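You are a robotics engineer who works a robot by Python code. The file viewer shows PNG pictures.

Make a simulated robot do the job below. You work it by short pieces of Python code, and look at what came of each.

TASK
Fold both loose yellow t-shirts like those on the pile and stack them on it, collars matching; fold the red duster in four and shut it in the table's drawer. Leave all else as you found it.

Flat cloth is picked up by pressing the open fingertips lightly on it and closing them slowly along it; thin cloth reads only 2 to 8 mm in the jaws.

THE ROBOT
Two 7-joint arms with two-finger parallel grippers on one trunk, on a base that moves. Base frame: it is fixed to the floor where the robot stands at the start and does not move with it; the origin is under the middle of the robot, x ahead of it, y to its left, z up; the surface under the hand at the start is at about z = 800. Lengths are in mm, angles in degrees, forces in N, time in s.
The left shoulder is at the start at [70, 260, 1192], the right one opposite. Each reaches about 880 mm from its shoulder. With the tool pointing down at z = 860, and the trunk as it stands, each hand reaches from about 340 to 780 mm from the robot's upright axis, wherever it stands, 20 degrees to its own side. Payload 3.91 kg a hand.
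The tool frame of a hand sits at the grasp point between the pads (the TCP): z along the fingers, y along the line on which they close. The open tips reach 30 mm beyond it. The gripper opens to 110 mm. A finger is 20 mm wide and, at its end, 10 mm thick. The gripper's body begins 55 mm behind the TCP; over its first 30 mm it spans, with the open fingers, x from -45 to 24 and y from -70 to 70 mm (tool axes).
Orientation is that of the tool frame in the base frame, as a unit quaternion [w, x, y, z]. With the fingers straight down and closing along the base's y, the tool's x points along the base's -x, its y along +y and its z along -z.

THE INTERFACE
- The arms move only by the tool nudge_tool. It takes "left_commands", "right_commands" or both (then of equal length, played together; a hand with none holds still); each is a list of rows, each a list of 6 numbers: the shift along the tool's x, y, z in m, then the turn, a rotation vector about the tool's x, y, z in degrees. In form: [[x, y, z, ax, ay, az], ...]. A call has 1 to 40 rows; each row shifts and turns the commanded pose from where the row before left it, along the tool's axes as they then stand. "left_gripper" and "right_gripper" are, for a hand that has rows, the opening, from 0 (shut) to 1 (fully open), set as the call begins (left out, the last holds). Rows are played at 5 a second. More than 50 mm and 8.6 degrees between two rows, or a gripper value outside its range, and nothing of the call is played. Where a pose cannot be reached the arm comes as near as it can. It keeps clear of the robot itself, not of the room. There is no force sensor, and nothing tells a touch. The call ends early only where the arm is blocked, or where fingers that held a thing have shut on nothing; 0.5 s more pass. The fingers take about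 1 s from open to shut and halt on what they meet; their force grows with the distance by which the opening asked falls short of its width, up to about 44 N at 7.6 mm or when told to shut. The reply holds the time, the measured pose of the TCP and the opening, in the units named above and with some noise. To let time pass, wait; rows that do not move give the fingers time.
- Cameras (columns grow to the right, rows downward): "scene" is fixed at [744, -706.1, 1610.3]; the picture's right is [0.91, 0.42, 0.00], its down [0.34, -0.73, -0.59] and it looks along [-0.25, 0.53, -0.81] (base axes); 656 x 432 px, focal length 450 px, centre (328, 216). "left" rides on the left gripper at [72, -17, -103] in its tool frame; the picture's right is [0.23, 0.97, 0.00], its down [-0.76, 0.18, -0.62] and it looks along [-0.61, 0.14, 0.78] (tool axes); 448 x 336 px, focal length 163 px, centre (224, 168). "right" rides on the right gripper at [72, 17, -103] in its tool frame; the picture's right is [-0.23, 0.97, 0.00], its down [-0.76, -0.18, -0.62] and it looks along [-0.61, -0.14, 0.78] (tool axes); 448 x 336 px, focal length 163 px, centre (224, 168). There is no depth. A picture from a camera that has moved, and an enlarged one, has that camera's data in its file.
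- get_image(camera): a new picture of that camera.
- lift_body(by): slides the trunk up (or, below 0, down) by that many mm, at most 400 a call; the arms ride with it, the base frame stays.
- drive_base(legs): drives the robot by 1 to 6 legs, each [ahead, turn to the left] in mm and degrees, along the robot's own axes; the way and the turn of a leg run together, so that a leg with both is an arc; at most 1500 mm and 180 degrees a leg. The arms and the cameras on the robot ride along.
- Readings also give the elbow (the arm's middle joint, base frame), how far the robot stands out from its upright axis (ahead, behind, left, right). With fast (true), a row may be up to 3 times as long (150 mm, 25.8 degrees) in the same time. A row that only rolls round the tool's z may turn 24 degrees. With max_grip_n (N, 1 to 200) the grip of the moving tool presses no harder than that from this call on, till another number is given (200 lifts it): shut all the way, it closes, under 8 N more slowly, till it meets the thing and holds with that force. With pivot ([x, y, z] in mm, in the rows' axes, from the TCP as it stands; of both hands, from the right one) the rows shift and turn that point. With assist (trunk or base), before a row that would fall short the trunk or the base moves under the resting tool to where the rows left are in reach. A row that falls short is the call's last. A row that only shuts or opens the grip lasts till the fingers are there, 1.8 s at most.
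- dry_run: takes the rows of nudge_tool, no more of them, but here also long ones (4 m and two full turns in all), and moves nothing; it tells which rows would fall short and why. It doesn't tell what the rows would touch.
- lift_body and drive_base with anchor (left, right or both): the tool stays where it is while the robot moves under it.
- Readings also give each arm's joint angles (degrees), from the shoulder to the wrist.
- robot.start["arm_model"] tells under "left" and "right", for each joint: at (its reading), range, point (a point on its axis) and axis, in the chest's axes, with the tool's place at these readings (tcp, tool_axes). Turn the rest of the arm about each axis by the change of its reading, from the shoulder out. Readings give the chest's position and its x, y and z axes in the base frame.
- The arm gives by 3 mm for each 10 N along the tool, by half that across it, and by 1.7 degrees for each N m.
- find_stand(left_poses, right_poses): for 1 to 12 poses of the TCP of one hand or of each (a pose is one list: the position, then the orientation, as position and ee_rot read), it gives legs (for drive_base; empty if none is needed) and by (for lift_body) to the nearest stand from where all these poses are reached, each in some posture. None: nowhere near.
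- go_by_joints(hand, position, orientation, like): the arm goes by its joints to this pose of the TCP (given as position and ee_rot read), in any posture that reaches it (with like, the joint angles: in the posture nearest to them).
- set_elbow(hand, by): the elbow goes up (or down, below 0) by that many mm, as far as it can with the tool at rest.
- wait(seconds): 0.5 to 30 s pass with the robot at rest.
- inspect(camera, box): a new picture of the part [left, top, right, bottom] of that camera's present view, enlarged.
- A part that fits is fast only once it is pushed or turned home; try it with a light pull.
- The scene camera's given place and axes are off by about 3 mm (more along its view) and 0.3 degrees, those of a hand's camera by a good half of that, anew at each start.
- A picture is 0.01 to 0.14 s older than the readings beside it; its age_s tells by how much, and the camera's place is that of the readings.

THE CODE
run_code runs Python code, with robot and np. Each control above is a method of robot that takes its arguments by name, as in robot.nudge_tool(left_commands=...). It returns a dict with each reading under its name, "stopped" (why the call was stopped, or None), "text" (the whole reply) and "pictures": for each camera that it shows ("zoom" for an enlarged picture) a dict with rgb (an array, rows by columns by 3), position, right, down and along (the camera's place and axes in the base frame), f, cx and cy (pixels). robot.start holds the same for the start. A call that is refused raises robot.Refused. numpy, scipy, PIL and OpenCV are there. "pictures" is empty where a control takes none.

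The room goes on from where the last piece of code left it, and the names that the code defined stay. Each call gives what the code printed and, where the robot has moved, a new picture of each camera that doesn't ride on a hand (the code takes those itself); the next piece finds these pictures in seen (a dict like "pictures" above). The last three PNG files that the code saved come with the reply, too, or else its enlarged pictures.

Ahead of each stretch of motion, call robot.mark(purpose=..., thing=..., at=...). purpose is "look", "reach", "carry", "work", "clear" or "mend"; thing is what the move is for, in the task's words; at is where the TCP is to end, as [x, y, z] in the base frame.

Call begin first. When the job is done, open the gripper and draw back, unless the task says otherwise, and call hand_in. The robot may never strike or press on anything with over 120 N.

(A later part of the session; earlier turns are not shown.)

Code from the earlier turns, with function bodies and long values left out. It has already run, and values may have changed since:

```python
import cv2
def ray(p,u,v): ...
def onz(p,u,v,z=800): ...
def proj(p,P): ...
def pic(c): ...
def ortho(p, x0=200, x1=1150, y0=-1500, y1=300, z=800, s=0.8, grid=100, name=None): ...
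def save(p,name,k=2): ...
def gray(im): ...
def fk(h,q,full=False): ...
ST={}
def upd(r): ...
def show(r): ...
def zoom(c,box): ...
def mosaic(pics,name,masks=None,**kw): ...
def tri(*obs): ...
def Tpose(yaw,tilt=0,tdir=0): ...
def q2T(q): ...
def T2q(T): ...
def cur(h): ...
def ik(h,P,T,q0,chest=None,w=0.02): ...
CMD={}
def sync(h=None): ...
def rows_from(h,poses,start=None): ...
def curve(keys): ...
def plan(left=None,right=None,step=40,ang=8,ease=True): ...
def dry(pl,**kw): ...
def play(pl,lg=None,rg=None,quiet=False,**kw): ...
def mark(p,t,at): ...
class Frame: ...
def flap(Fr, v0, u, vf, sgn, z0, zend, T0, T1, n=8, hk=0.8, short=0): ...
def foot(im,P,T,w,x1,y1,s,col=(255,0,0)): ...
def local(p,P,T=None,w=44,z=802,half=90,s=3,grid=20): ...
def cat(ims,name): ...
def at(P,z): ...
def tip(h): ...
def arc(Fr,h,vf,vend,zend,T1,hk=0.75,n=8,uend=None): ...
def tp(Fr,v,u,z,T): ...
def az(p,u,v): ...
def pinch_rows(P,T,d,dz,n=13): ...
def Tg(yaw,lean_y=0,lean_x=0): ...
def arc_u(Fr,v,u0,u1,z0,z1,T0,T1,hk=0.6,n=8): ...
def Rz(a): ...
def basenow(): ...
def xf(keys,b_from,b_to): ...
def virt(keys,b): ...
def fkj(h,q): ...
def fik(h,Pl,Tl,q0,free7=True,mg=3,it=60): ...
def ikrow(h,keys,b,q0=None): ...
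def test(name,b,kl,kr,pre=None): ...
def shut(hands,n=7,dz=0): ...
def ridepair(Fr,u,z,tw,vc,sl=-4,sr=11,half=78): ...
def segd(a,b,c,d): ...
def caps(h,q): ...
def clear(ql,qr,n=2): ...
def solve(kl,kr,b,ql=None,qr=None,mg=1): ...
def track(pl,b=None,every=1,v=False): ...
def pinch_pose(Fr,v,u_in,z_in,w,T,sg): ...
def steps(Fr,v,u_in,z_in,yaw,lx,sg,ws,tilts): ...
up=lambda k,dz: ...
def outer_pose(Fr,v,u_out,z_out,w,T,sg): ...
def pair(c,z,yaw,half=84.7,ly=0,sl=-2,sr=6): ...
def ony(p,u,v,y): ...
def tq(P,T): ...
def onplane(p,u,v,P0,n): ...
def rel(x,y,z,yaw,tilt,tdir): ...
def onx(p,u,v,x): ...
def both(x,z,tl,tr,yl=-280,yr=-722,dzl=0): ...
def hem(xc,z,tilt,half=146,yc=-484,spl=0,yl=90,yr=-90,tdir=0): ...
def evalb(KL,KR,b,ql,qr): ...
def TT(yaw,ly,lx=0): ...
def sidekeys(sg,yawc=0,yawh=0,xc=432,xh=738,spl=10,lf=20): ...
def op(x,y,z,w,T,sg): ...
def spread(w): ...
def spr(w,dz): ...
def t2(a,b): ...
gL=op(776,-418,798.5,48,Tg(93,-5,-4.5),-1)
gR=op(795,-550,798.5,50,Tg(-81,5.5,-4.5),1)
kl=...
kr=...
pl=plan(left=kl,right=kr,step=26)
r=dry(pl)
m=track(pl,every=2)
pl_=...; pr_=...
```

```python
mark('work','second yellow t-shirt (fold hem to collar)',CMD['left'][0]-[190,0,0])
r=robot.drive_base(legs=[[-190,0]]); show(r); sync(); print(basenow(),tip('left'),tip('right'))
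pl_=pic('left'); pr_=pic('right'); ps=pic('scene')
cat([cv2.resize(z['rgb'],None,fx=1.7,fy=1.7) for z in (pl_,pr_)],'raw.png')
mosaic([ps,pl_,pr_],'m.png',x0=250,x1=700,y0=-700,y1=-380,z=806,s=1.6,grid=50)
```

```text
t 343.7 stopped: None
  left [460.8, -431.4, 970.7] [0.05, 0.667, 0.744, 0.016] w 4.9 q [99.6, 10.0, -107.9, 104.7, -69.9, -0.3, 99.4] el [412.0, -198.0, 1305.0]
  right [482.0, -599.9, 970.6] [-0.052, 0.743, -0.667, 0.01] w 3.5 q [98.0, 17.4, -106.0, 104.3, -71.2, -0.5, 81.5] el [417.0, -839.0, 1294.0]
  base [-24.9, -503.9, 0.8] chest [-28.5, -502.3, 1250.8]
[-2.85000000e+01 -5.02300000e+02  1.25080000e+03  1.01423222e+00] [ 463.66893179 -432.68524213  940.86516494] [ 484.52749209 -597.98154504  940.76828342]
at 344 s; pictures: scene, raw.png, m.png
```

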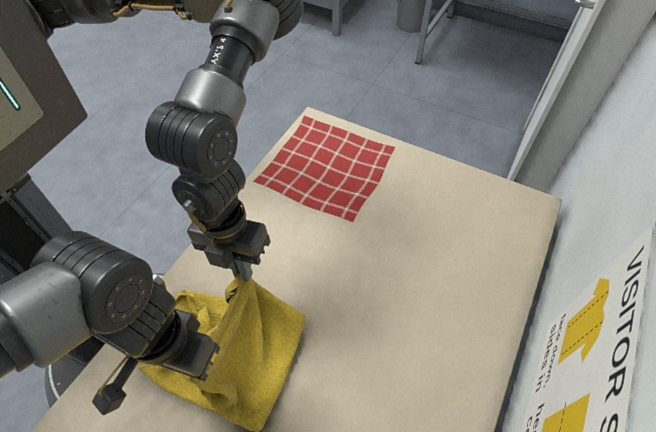

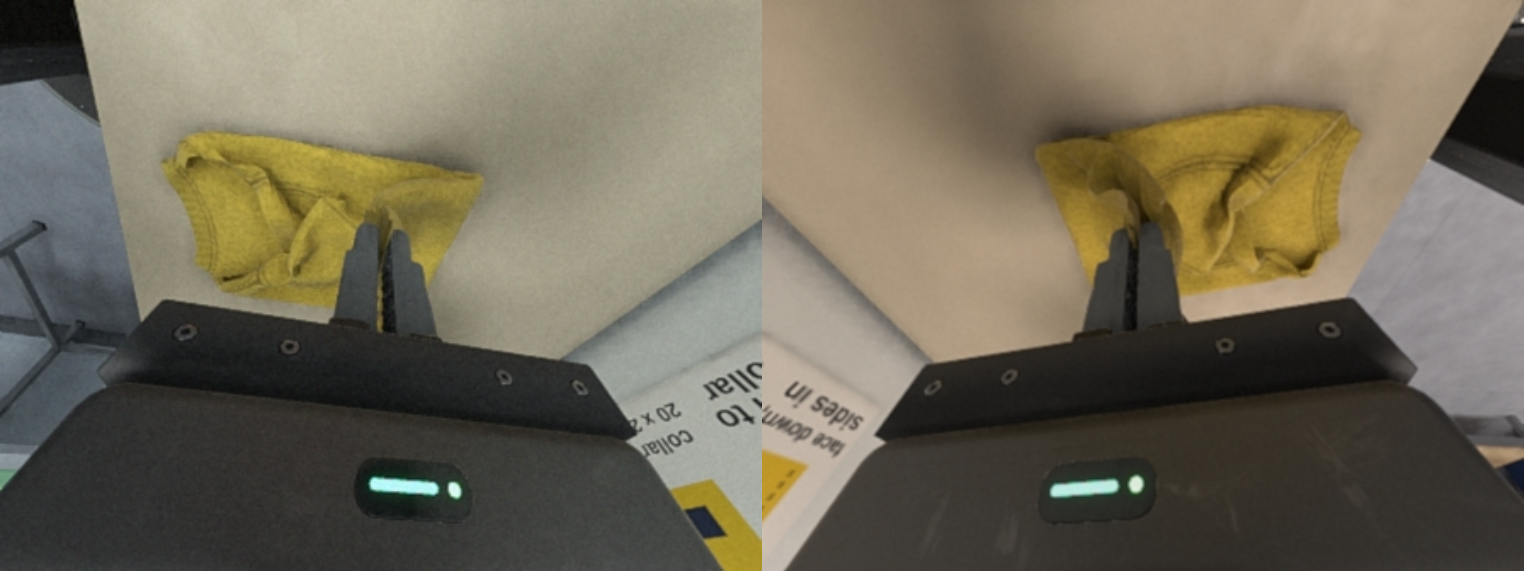

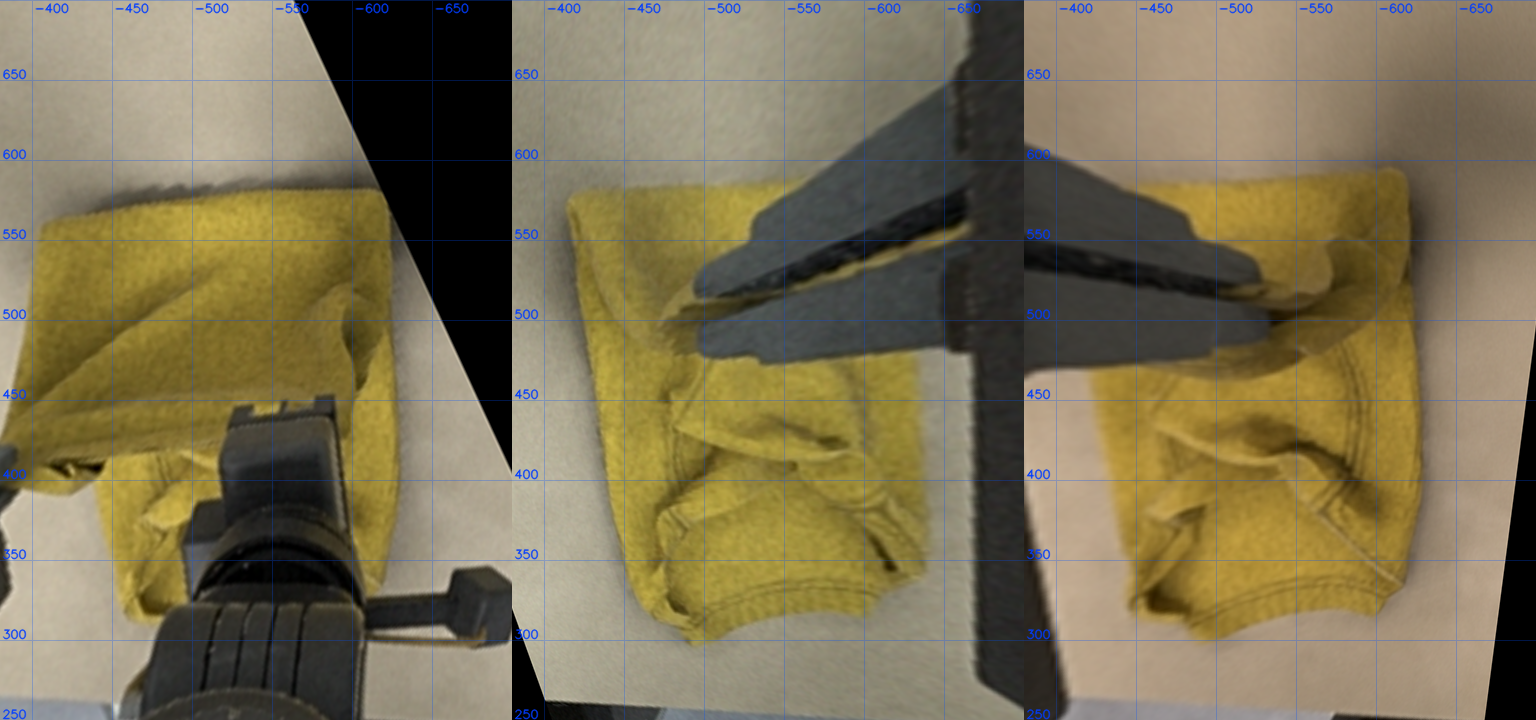

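```python
kl=[tq((420,-443,915),Tg(97,8,-3)),tq((382,-452,872),Tg(98,11,-3)),tq((361,-457,827),Tg(99,14,-3))]
kr=[tq((444,-607,915),Tg(-83,-8,-3)),tq((408,-616,872),Tg(-82,-11,-3)),tq((387,-621,827),Tg(-81,-14,-3))]
pl=plan(left=kl,right=kr,step=26); r=dry(pl); m=track(pl,every=2)
if 'short' not in r['text'] and m>20:
    mark('work','second yellow t-shirt (fold hem to collar)',kl[-1][0])
    play(pl)
    pl_=pic('left'); pr_=pic('right'); ps=pic('scene')
    cat([cv2.resize(z['rgb'],None,fx=1.7,fy=1.7) for z in (pl_,pr_)],'raw.png')
    mosaic([ps,pl_,pr_],'m.png',x0=250,x1=700,y0=-700,y1=-380,z=808,s=1.6,grid=50)
```

```text
dry 8 rows: every row is in reach
clearance [86, 85, 79, 69]
t 346.3 rows 8
  left [ 354.2 -456.3  855.3] err [ 0.6  0.3 -0.8] rot 0.3 w 4.9 q [88, -4, -120, 118, -70, -28, 129] el [415.0, -285.0, 1223.0]
  right [ 381.5 -623.7  855.4] err [ 1.4 -0.1 -0.7] rot 0.6 w 3.5 q [84, 19, -115, 124, -68, -33, 95] el [414.0, -849.0, 1197.0]
  chest [-26.3, -502.0, 1250.0]
at 347 s; pictures: scene, raw.png, m.png
```

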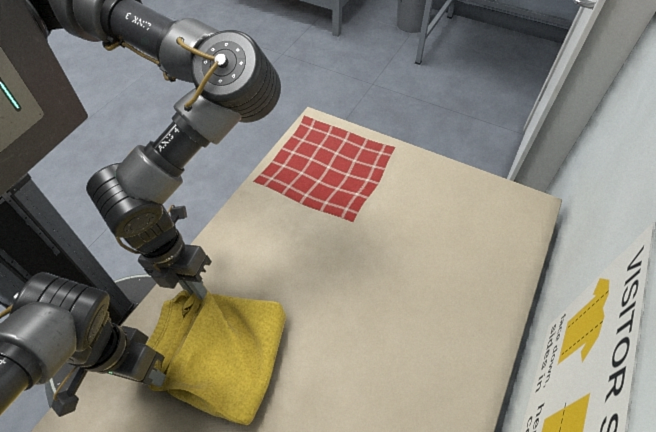

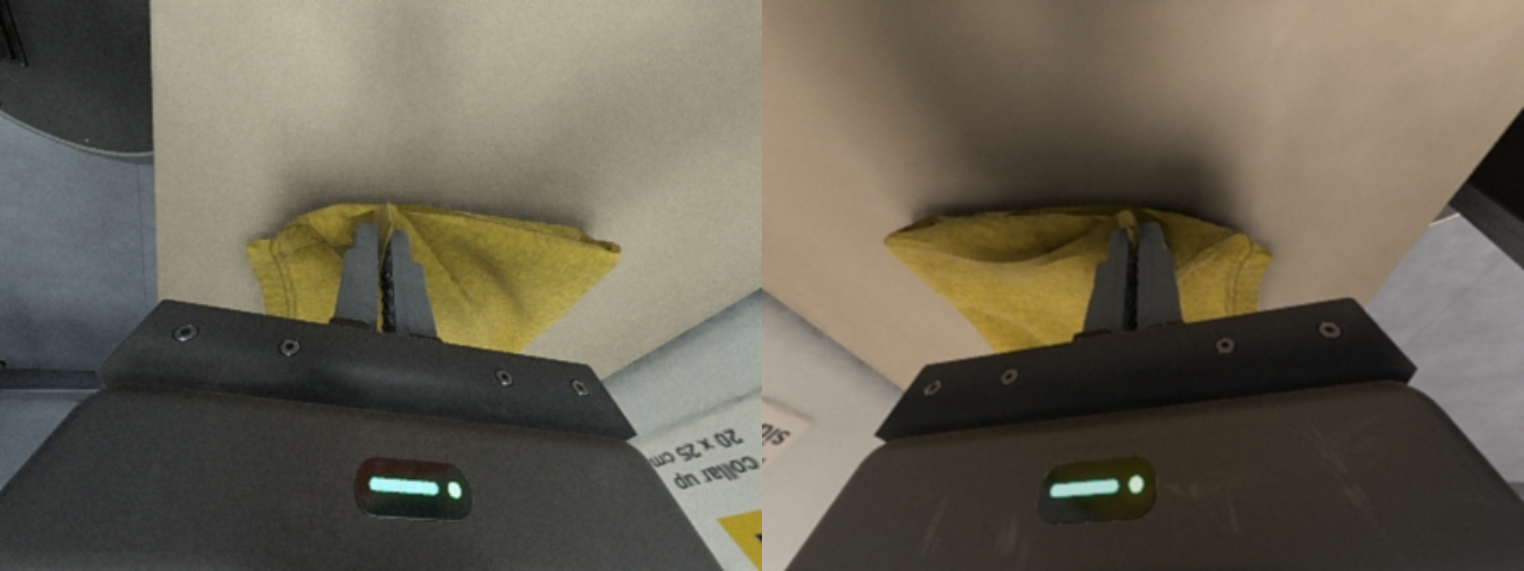

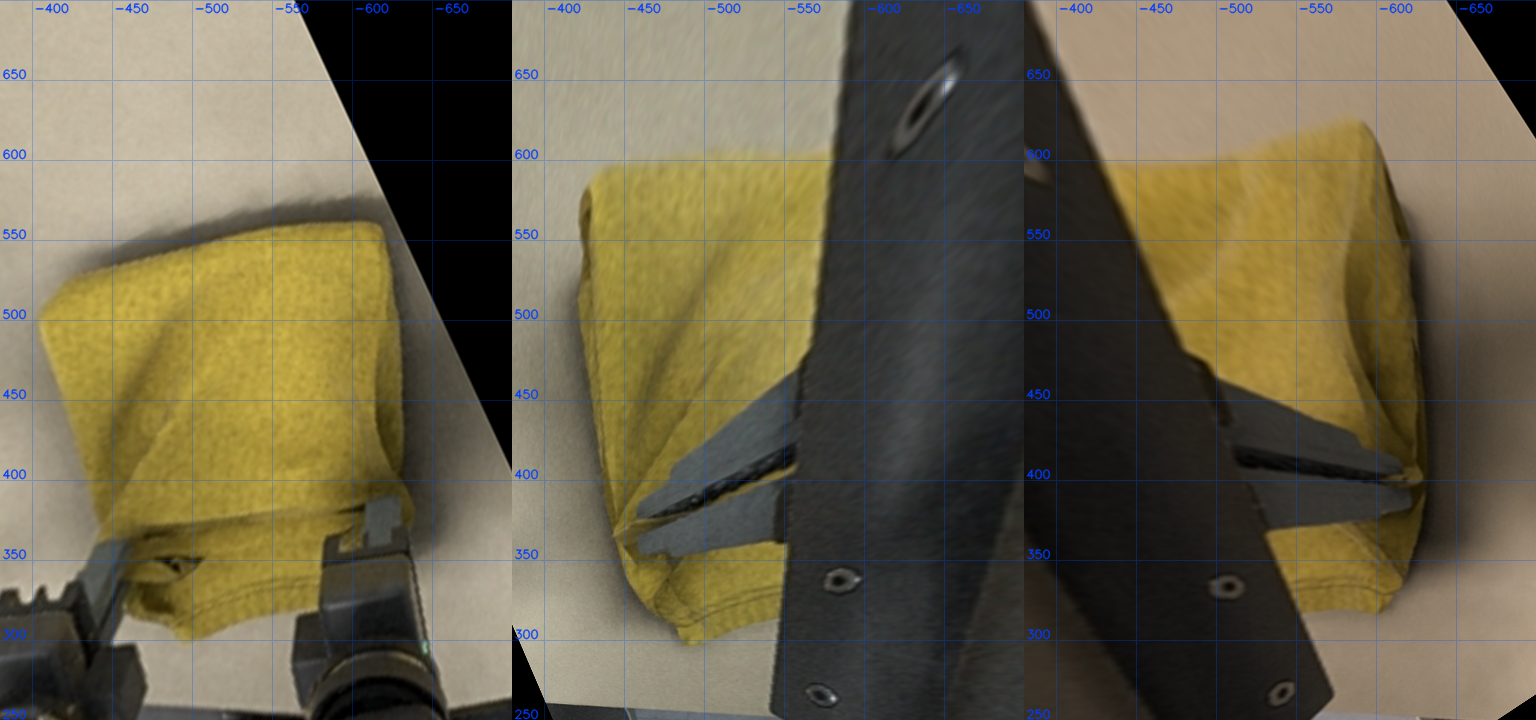

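```python
mark('work','second yellow t-shirt (smooth the hem)',CMD['left'][0])
play({h:[CMD[h]] for h in CMD},lg=36,rg=36,max_grip_n=200,quiet=True)
z1=zoom('left',[130,70,320,212]);z2=zoom('right',[130,70,320,212]); zs=zoom('scene',[120,270,300,430])
cat([cv2.resize(z['rgb'],None,fx=1.7,fy=1.7) for z in (z1,z2)],'raw.png'); save(zs,'zs.png',1.7)
```

```text
at 349 s; pictures: scene, raw.png, zs.png
```

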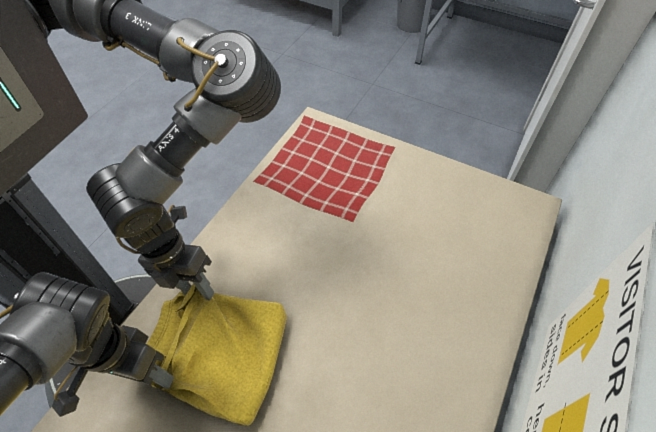

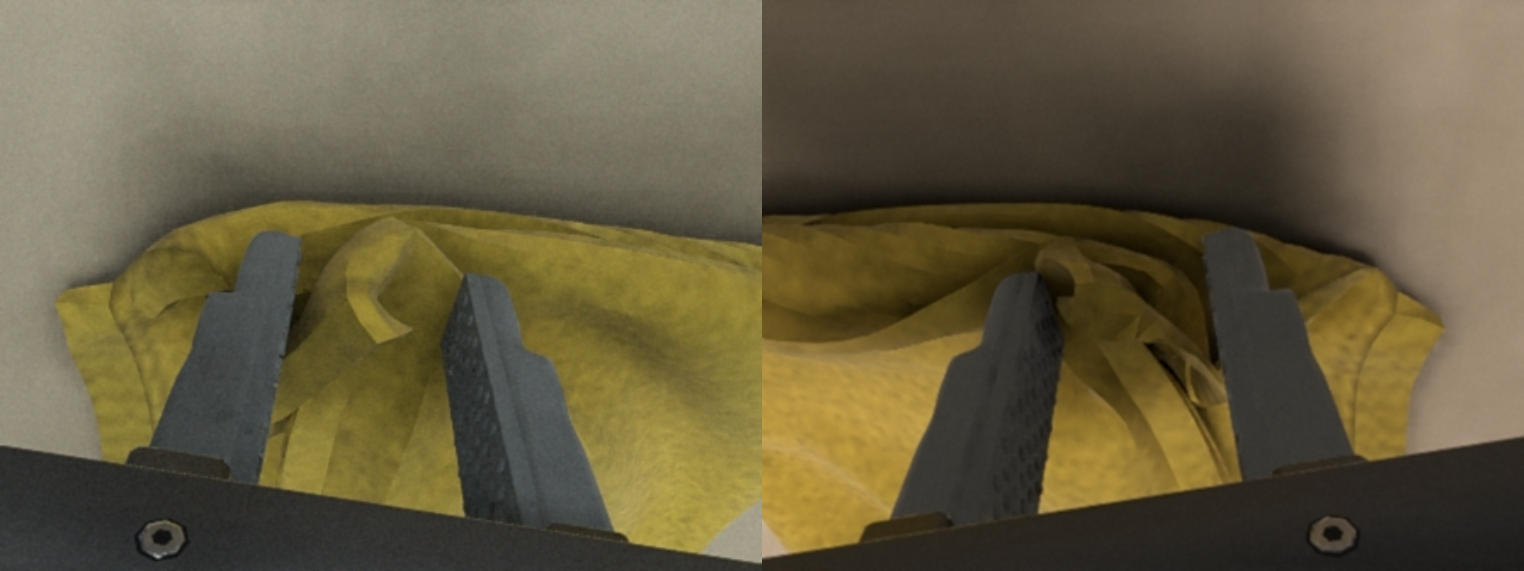

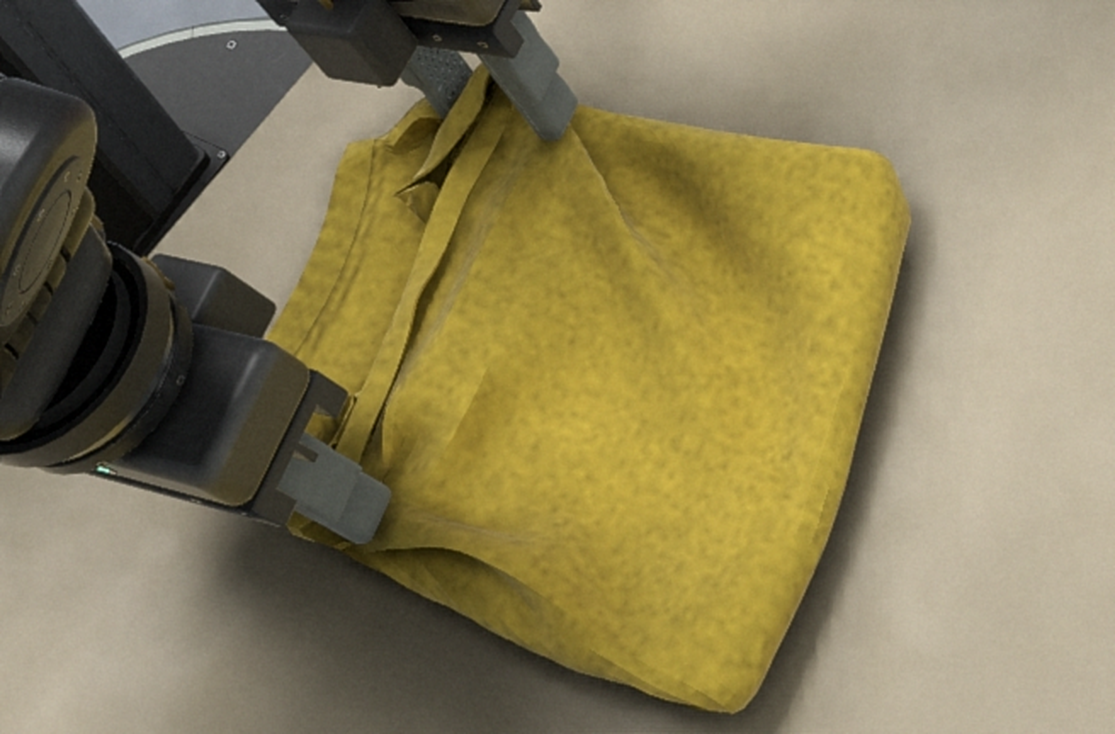

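```python
kl=[op(368,-457,828,36,Tg(99,8,-3),-1),op(345,-461,826,36,Tg(99,2,-3),-1),op(318,-465,825,36,Tg(99,0,-3),-1),op(308,-467,838,36,Tg(99,0,-3),-1),tq((318,-467,868),Tg(99,8,-3))]
kr=[op(395,-618,828,36,Tg(-81,-8,-3),1),op(372,-618,825,36,Tg(-81,-2,-3),1),op(345,-619,823,36,Tg(-81,0,-3),1),op(334,-619,838,36,Tg(-81,0,-3),1),tq((343,-616,868),Tg(-81,-8,-3))]
pl=plan(left=kl,right=kr,step=18); r=dry(pl); m=track(pl,every=2)
if 'short' not in r['text'] and m>20:
    mark('work','second yellow t-shirt (smooth the hem)',kl[-1][0])
    play(pl)
    pl_=pic('left'); pr_=pic('right'); ps=pic('scene')
    z1=zoom('left',[130,60,350,225]);z2=zoom('right',[100,60,320,225]); zs=zoom('scene',[120,270,300,430])
    cat([cv2.resize(z['rgb'],None,fx=1.7,fy=1.7) for z in (z1,z2)],'raw.png'); save(zs,'zs.png',1.7)
    mosaic([ps,pl_,pr_],'m.png',x0=250,x1=600,y0=-680,y1=-400,z=812,s=1.85,grid=20)
```

```text
dry 8 rows: every row is in reach
clearance [70, 70, 62, 51]
t 350.7 rows 8
  left [ 314.7 -466.5  897.8] err [ 1.1 -0.4  0.1] rot 0.3 w 35.9 q [93, -5, -115, 125, -71, -20, 137] el [415.0, -295.0, 1256.0]
  right [ 340.4 -618.3  897.3] err [ 1.3 -0.1 -0.4] rot 0.2 w 35.4 q [91, 14, -116, 132, -69, -24, 107] el [423.0, -822.0, 1246.0]
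  chest [-26.4, -502.3, 1250.6]
at 351 s; pictures: scene, raw.png, zs.png, m.png
```

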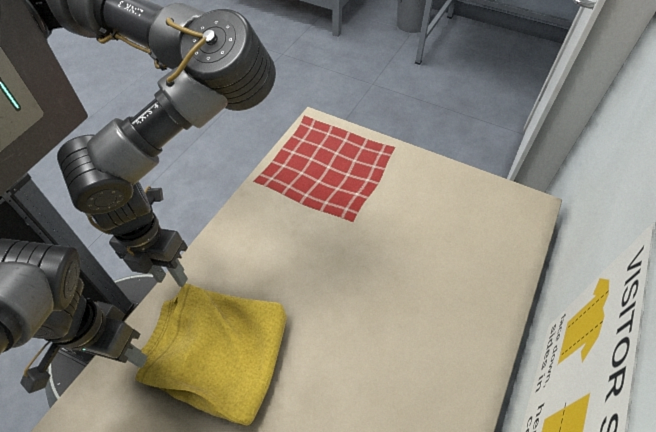

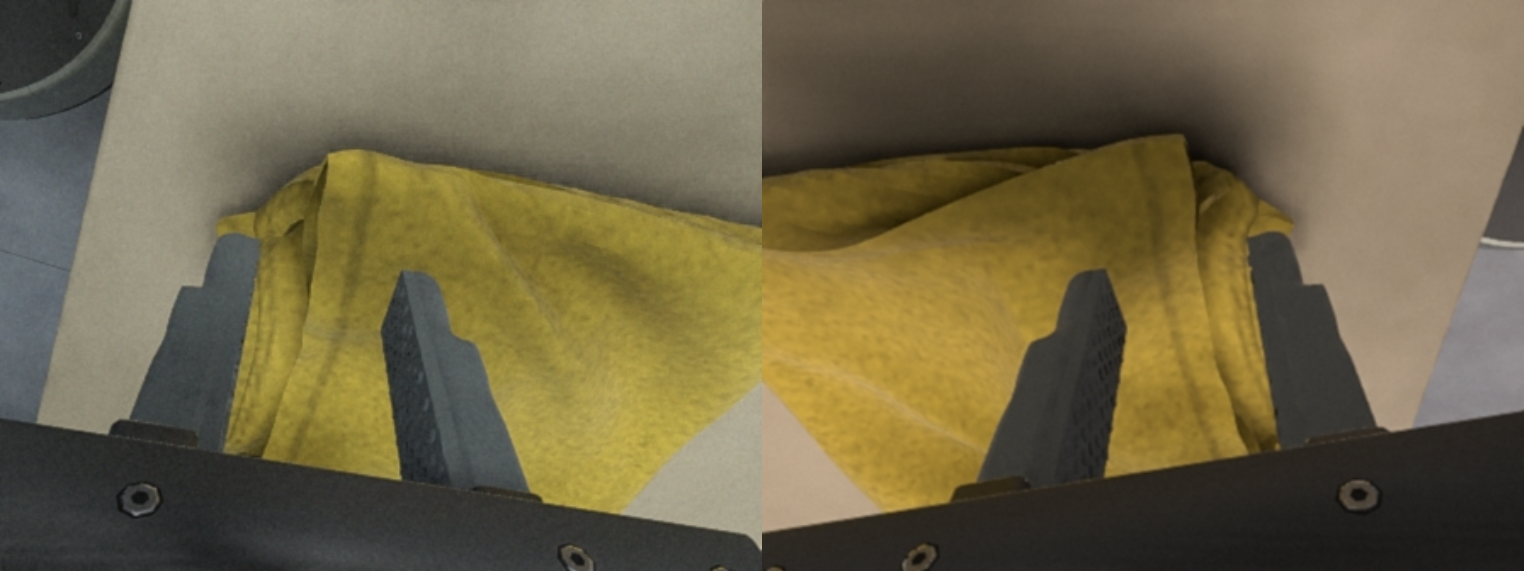

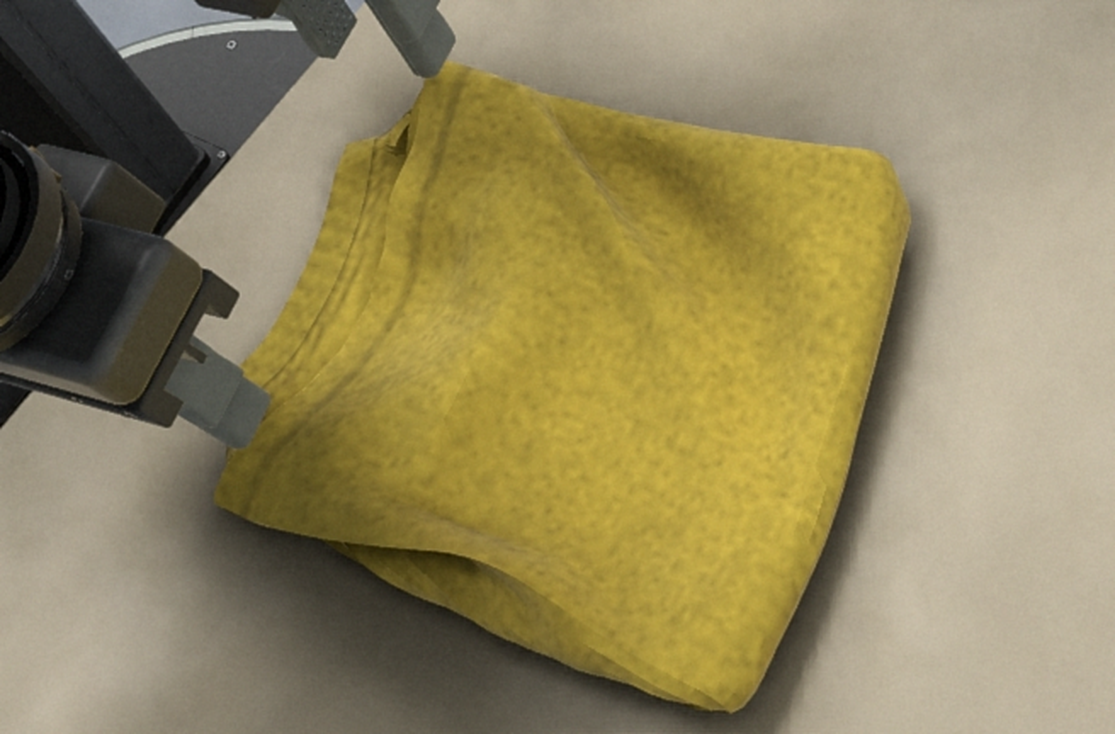

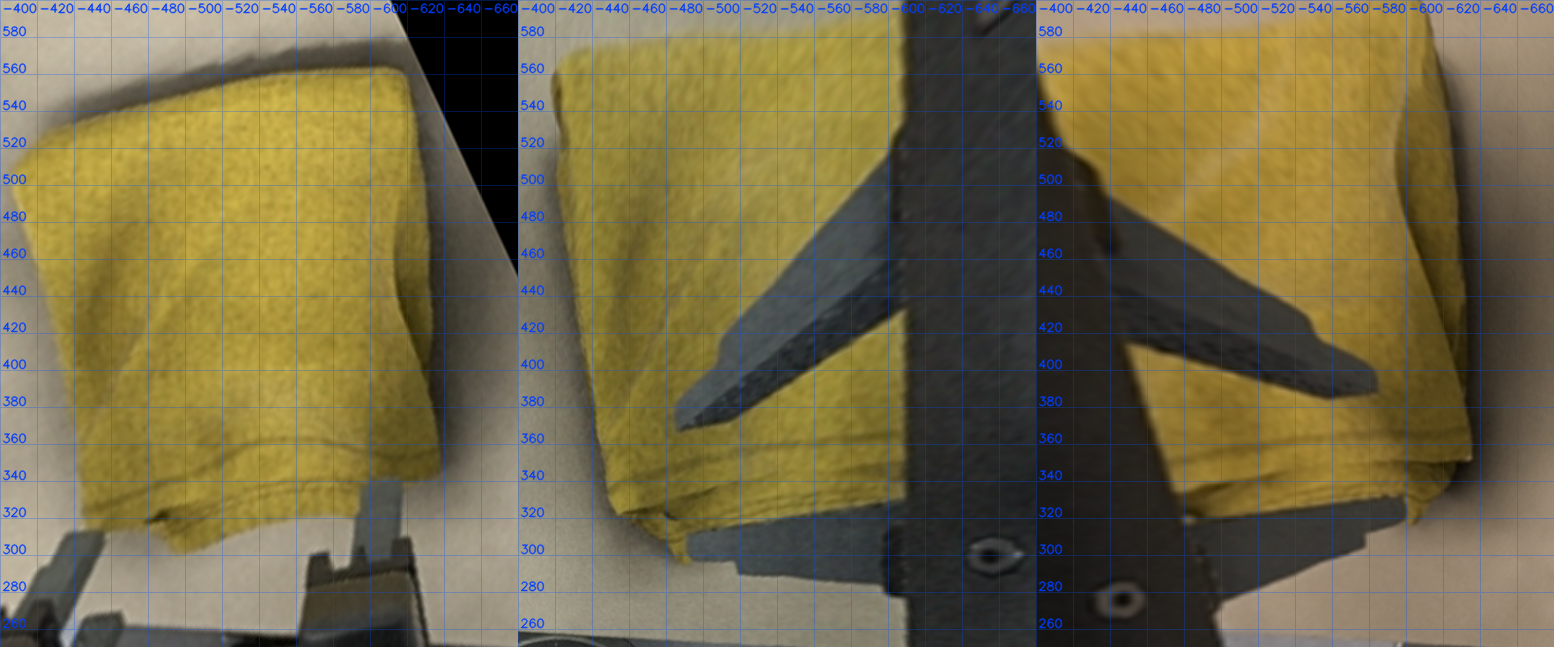

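```python
gL=op(304,-469,797.5,50,Tg(99,14,-3),1); gR=op(323,-619,797.5,50,Tg(-81,-13,-3),-1)
cat([local(pl_,gL[0],gL[1],50,z=804,half=70,s=4),local(pr_,gR[0],gR[1],50,z=804,half=70,s=4)],'loc.png')
pl=plan(left=[up(gL,22),gL],right=[up(gR,22),gR],step=18); r=dry(pl); m=track(pl,every=1)
```

```text
dry 5 rows: every row is in reach
clearance [48, 43, 38, 38, 39]
at 351 s; pictures: scene, loc.png
```

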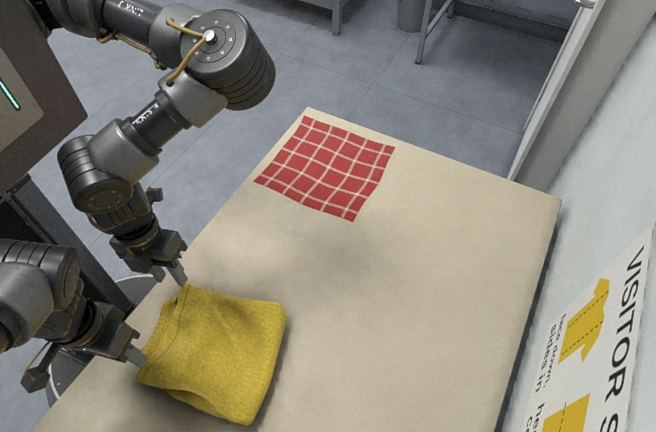

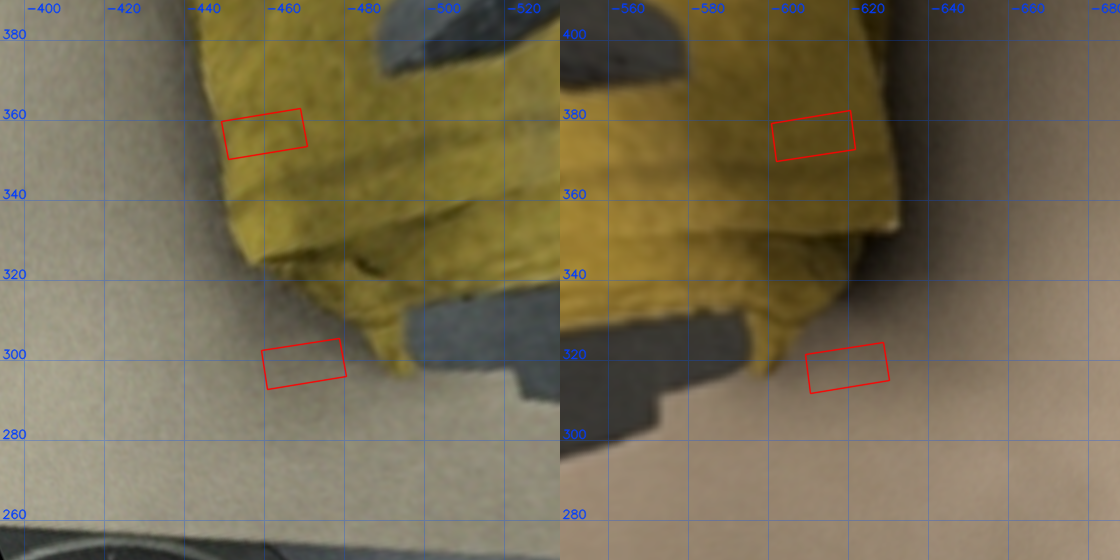

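```python
gL=op(306,-471,797.5,50,Tg(99,14,-3),1); gR=op(324,-617,797.5,50,Tg(-81,-13,-3),-1)
pl=plan(left=[up(gL,22),gL],right=[up(gR,22),gR],step=16)
mark('reach','second yellow t-shirt, folded',gL[0])
play(pl,lg=50,rg=50)
shut(['left','right'],7)
pl_=pic('left'); pr_=pic('right'); ps=pic('scene')
z1=zoom('left',[130,60,350,225]);z2=zoom('right',[100,60,320,225]); zs=zoom('scene',[120,270,300,430])
cat([cv2.resize(z['rgb'],None,fx=1.7,fy=1.7) for z in (z1,z2)],'raw.png'); save(zs,'zs.png',1.7)
print(tip('left'),tip('right'))
```

```text
t 352.0 rows 5
  left [ 323.9 -466.9  837.9] err [ 1.4 -0.4  2.9] rot 0.2 w 49.1 q [85, -8, -122, 118, -72, -31, 135] el [408.0, -314.0, 1202.0]
  right [ 343.2 -616.2  837.6] err [ 1.5 -0.2  3. ] rot 0.5 w 50.2 q [82, 14, -120, 126, -68, -38, 102] el [417.0, -818.0, 1185.0]
  chest [-27.6, -502.1, 1251.2]
t 355.6 rows 1
  left [ 323.6 -466.5  836.5] err [1.1 0.  1.5] rot 0.4 w 14.9 q [85, -8, -123, 118, -72, -32, 136] el [408.0, -316.0, 1201.0]
  right [ 343.6 -615.8  835.5] err [1.9 0.2 0.9] rot 0.1 w 8.6 q [82, 14, -121, 126, -67, -38, 102] el [418.0, -817.0, 1186.0]
  chest [-27.0, -502.4, 1251.0]
[ 329.90922814 -466.89267435  805.95566225] [ 348.1053915  -613.48007558  805.36249684]
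at 356 s; pictures: scene, raw.png, zs.png
```

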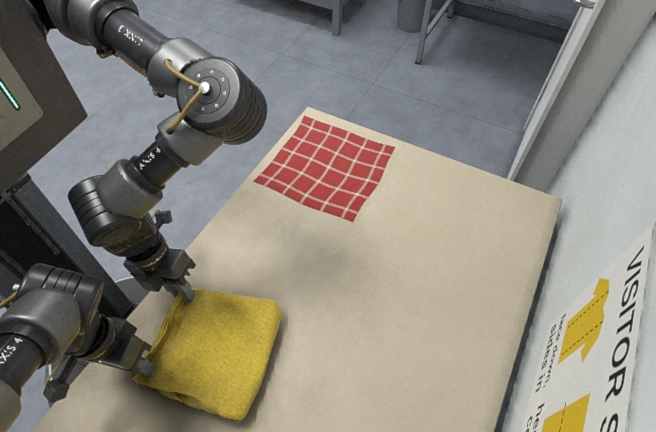

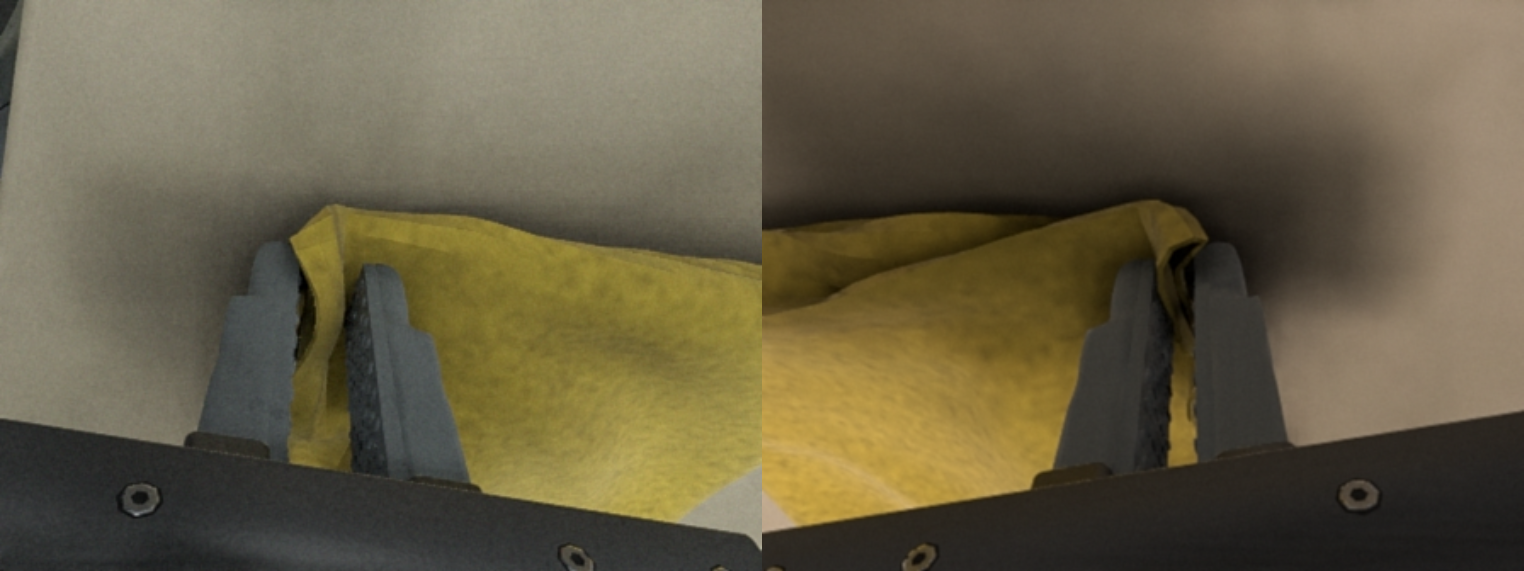

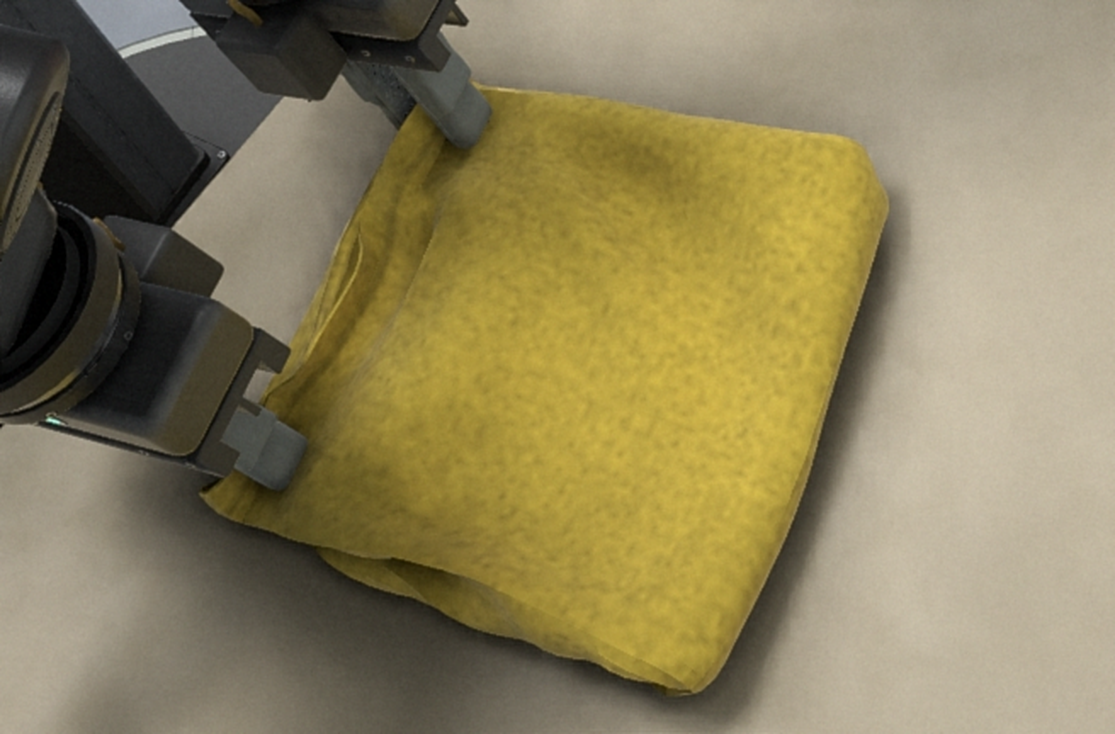

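```python
def duo(c,z,yaw=0,ly=0,half=74,sp=-3.5):
    """cameras outboard; yaw = forward direction; ly>0: fingers lean forward"""
    a=np.radians(yaw); n=np.array([-np.sin(a),np.cos(a),0]); c=np.array([c[0],c[1],z],float)
    return tq(c+half*n,Tg(90+yaw,ly,sp)),tq(c-half*n,Tg(-90+yaw,-ly,sp))
c0=(tip('left')+tip('right'))[:2]/2; print(c0,np.linalg.norm(tip('left')-tip('right')))
K=[duo(c0+[4,0],830,8,12),duo(c0+[25,3],880,8,8)]
pl=plan(left=[k[0] for k in K],right=[k[1] for k in K],step=22); r=dry(pl); m=track(pl,every=1)
if 'short' not in r['text'] and m>15:
    mark('carry','second yellow t-shirt, folded',[585,-1040,915])
    play(pl,lg=0,rg=0,max_grip_n=28)
    z1=pic('left');z2=pic('right'); zs=zoom('scene',[120,250,320,430])
    cat([cv2.resize(z['rgb'],None,fx=1.7,fy=1.7) for z in (z1,z2)],'raw.png'); save(zs,'zs.png',1.5)
LAY=[(335,1075,0),(345,1048,-10),(420,1030,-15),(525,963,-15),(585,888,-15),(660,886,0)]
KL=[duo((x,-1040),z,-1,l)[0] for x,z,l in LAY]; KR=[duo((x,-1040),z,-1,l)[1] for x,z,l in LAY]
res=[]
for bx,by in ((100,-828),(60,-828),(60,-790),(20,-828),(60,-870),(20,-900),(100,-780)):
    for hd in (-15,-22,-30):
        w,cl,ql,qr=evalb(KL,KR,np.array([bx,by,1250,hd]),[100,0,-115,130,-70,-10,130],[100,10,-115,130,-70,-10,100]); res.append((round(w),cl,bx,by,hd))
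for x in sorted(res,key=lambda x:(x[0]>2,x[0],-x[1]))[:14]: print(x)
```

```text
[ 339.00730982 -540.18637496] 147.71363649238864
dry 5 rows: every row is in reach
clearance [40, 46, 53, 59, 61]
t 357.1 rows 5
  left [ 350.8 -462.9  909.5] err [ 1.5 -0.2 -0.2] rot 0.3 w 6.2 q [94, 0, -114, 121, -69, -16, 127] el [417.0, -265.0, 1268.0]
  right [ 371.7 -612.7  909. ] err [ 1.3  0.1 -0.7] rot 0.2 w 5.1 q [93, 16, -113, 128, -68, -20, 101] el [420.0, -835.0, 1256.0]
  chest [-26.2, -502.3, 1250.5]
(0, 32, 60, -870, -22)
(0, 27, 60, -828, -22)
(1, 39, 100, -828, -30)
(1, 23, 100, -780, -30)
(1, 21, 60, -790, -22)
(1, 21, 20, -900, -15)
(3, 14, 20, -828, -15)
(9, 38, 60, -790, -15)
(12, 46, 100, -780, -22)
(14, 50, 60, -870, -15)
(14, 44, 60, -828, -15)
(18, 53, 100, -828, -22)
(21, 27, 20, -828, -22)
(22, 35, 60, -790, -30)
at 357 s; pictures: scene, raw.png, zs.png
```

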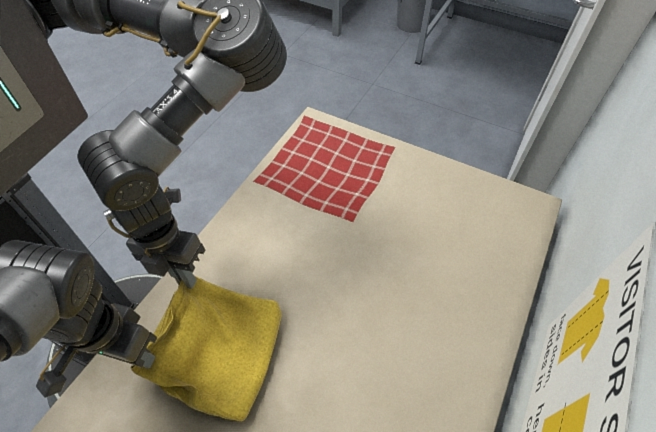

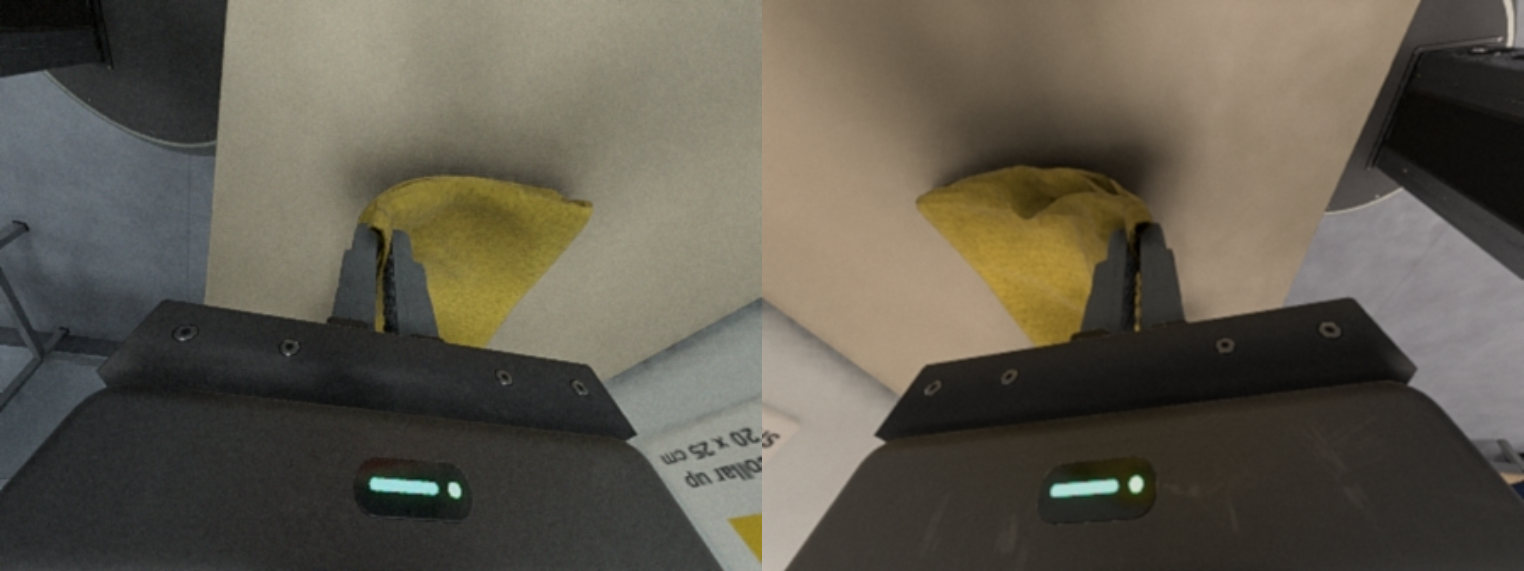

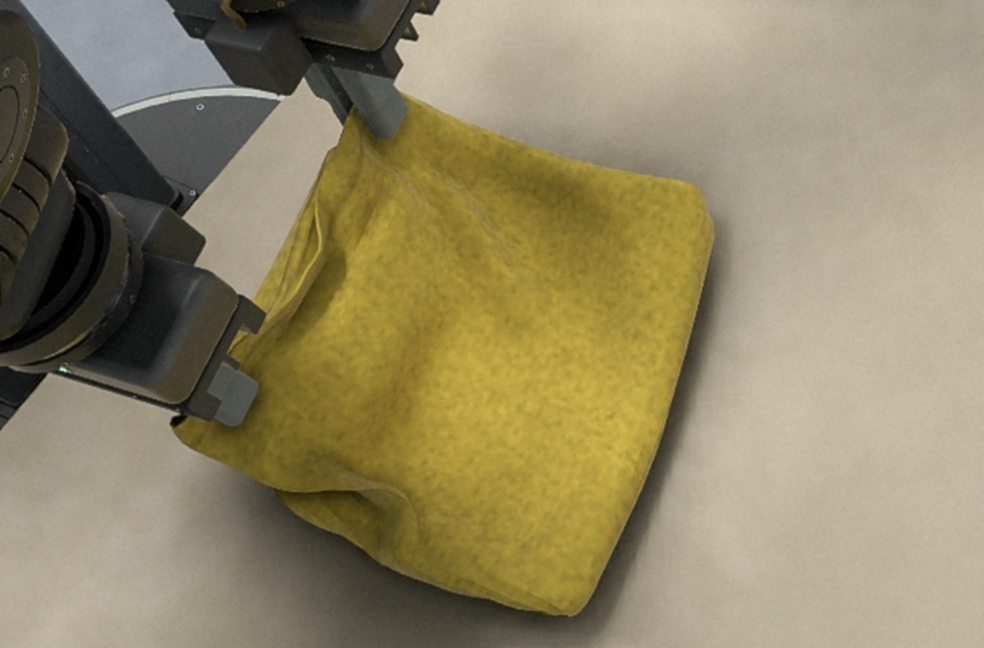

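```python
bP=np.array([55,-835,1250,-22.])
print(evalb(KL,KR,bP,[100,0,-115,130,-70,-10,130],[100,10,-115,130,-70,-10,100])[:2])
hold=duo((350,-1040),1110,-1,8)
vh=virt(list(hold),bP); print(vh[0][0],vh[1][0])
K=[duo(c0+[60,4],950,9,6),duo(c0+[70,0],1030,12,6),duo(c0+[25,-15],1090,17,8),vh]
pl=plan(left=[k[0] for k in K],right=[k[1] for k in K],step=30); r=dry(pl); m=track(pl,every=1)
```

```text
(np.float64(1.0), 23)
[ 293.17851469 -506.92935764 1140.15263058] [ 350.01400772 -647.50159627 1140.15263058]
dry 12 rows: every row is in reach
clearance [65, 69, 69, 70, 70, 70, 69, 69, 69, 69, 69, 69]
at 357 s; pictures: scene
```

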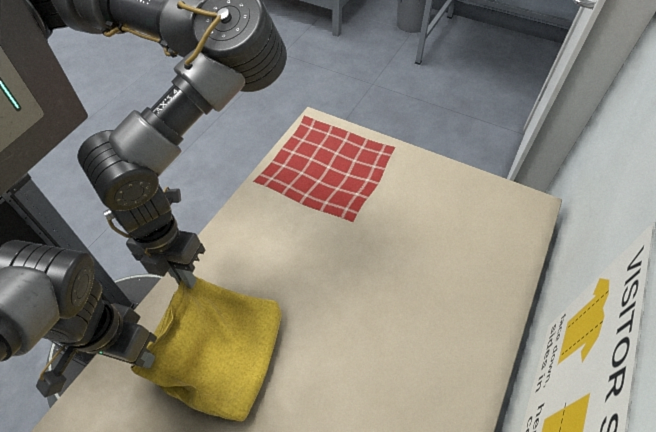

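```python
play(pl)
ps=pic('scene'); save(ps,'s.png',1.5)
b=basenow(); print(b)
r_=(bP[0]-b[0])/(np.sin(np.radians(-22))+1); d=(b[1]-bP[1])-r_*np.cos(np.radians(22))
legs=[[0,float(-90-b[3])],[float(d),0],[float(r_*np.radians(68)),68]]; print(legs)
mark('carry','second yellow t-shirt, folded',(hold[0][0]))
r=robot.drive_base(legs=legs); show(r); sync(); print(basenow(),tip('left'),tip('right'))
if r['stopped']: print(r['text'][:500])
pl_=pic('left'); pr_=pic('right')
cat([cv2.resize(z['rgb'],None,fx=1.7,fy=1.7) for z in (pl_,pr_)],'raw.png')
mosaic([pl_,pr_],'m.png',x0=250,x1=750,y0=-1250,y1=-850,z=850,s=1.6,grid=50)
```

```text
t 360.0 rows 12
  left [ 295.  -507.1 1139.6] err [ 1.8 -0.2 -0.6] rot 0.0 w 6.2 q [127, -4, -90, 128, -70, 20, 158] el [340.0, -293.0, 1476.0]
  right [ 351.9 -647.5 1139.2] err [ 1.9  0.  -1. ] rot 0.3 w 5.1 q [126, 29, -99, 140, -68, 19, 94] el [335.0, -911.0, 1450.0]
  chest [-26.0, -502.3, 1251.5]
[-2.60000000e+01 -5.02300000e+02  1.25150000e+03  1.01423222e+00]
[[0, -91.01423221521941], [212.61256155046806, 0], [153.71561994061736, 68]]
t 369.0 stopped: None
  left [337.4, -979.5, 1138.9] [0.07, 0.723, 0.687, 0.027] w 5.7 q [126.6, -4.1, -89.9, 128.3, -70.1, 20.3, 157.4] el [470.0, -806.0, 1475.0]
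  right [328.5, -1130.3, 1139.2] [0.069, -0.684, 0.726, -0.028] w 5.1 q [125.5, 28.8, -98.5, 139.7, -67.8, 18.7, 93.5] el [201.0, -1362.0, 1449.0]
  base [45.5, -839.4, -24.3] chest [48.6, -838.3, 1251.6]
[  48.6        -838.3        1251.6         -24.24812198] [ 341.45533391 -981.42303117 1109.2376296 ] [  332.65277912 -1128.6886886   1109.53254138]
at 370 s; pictures: scene, s.png, raw.png, m.png
```

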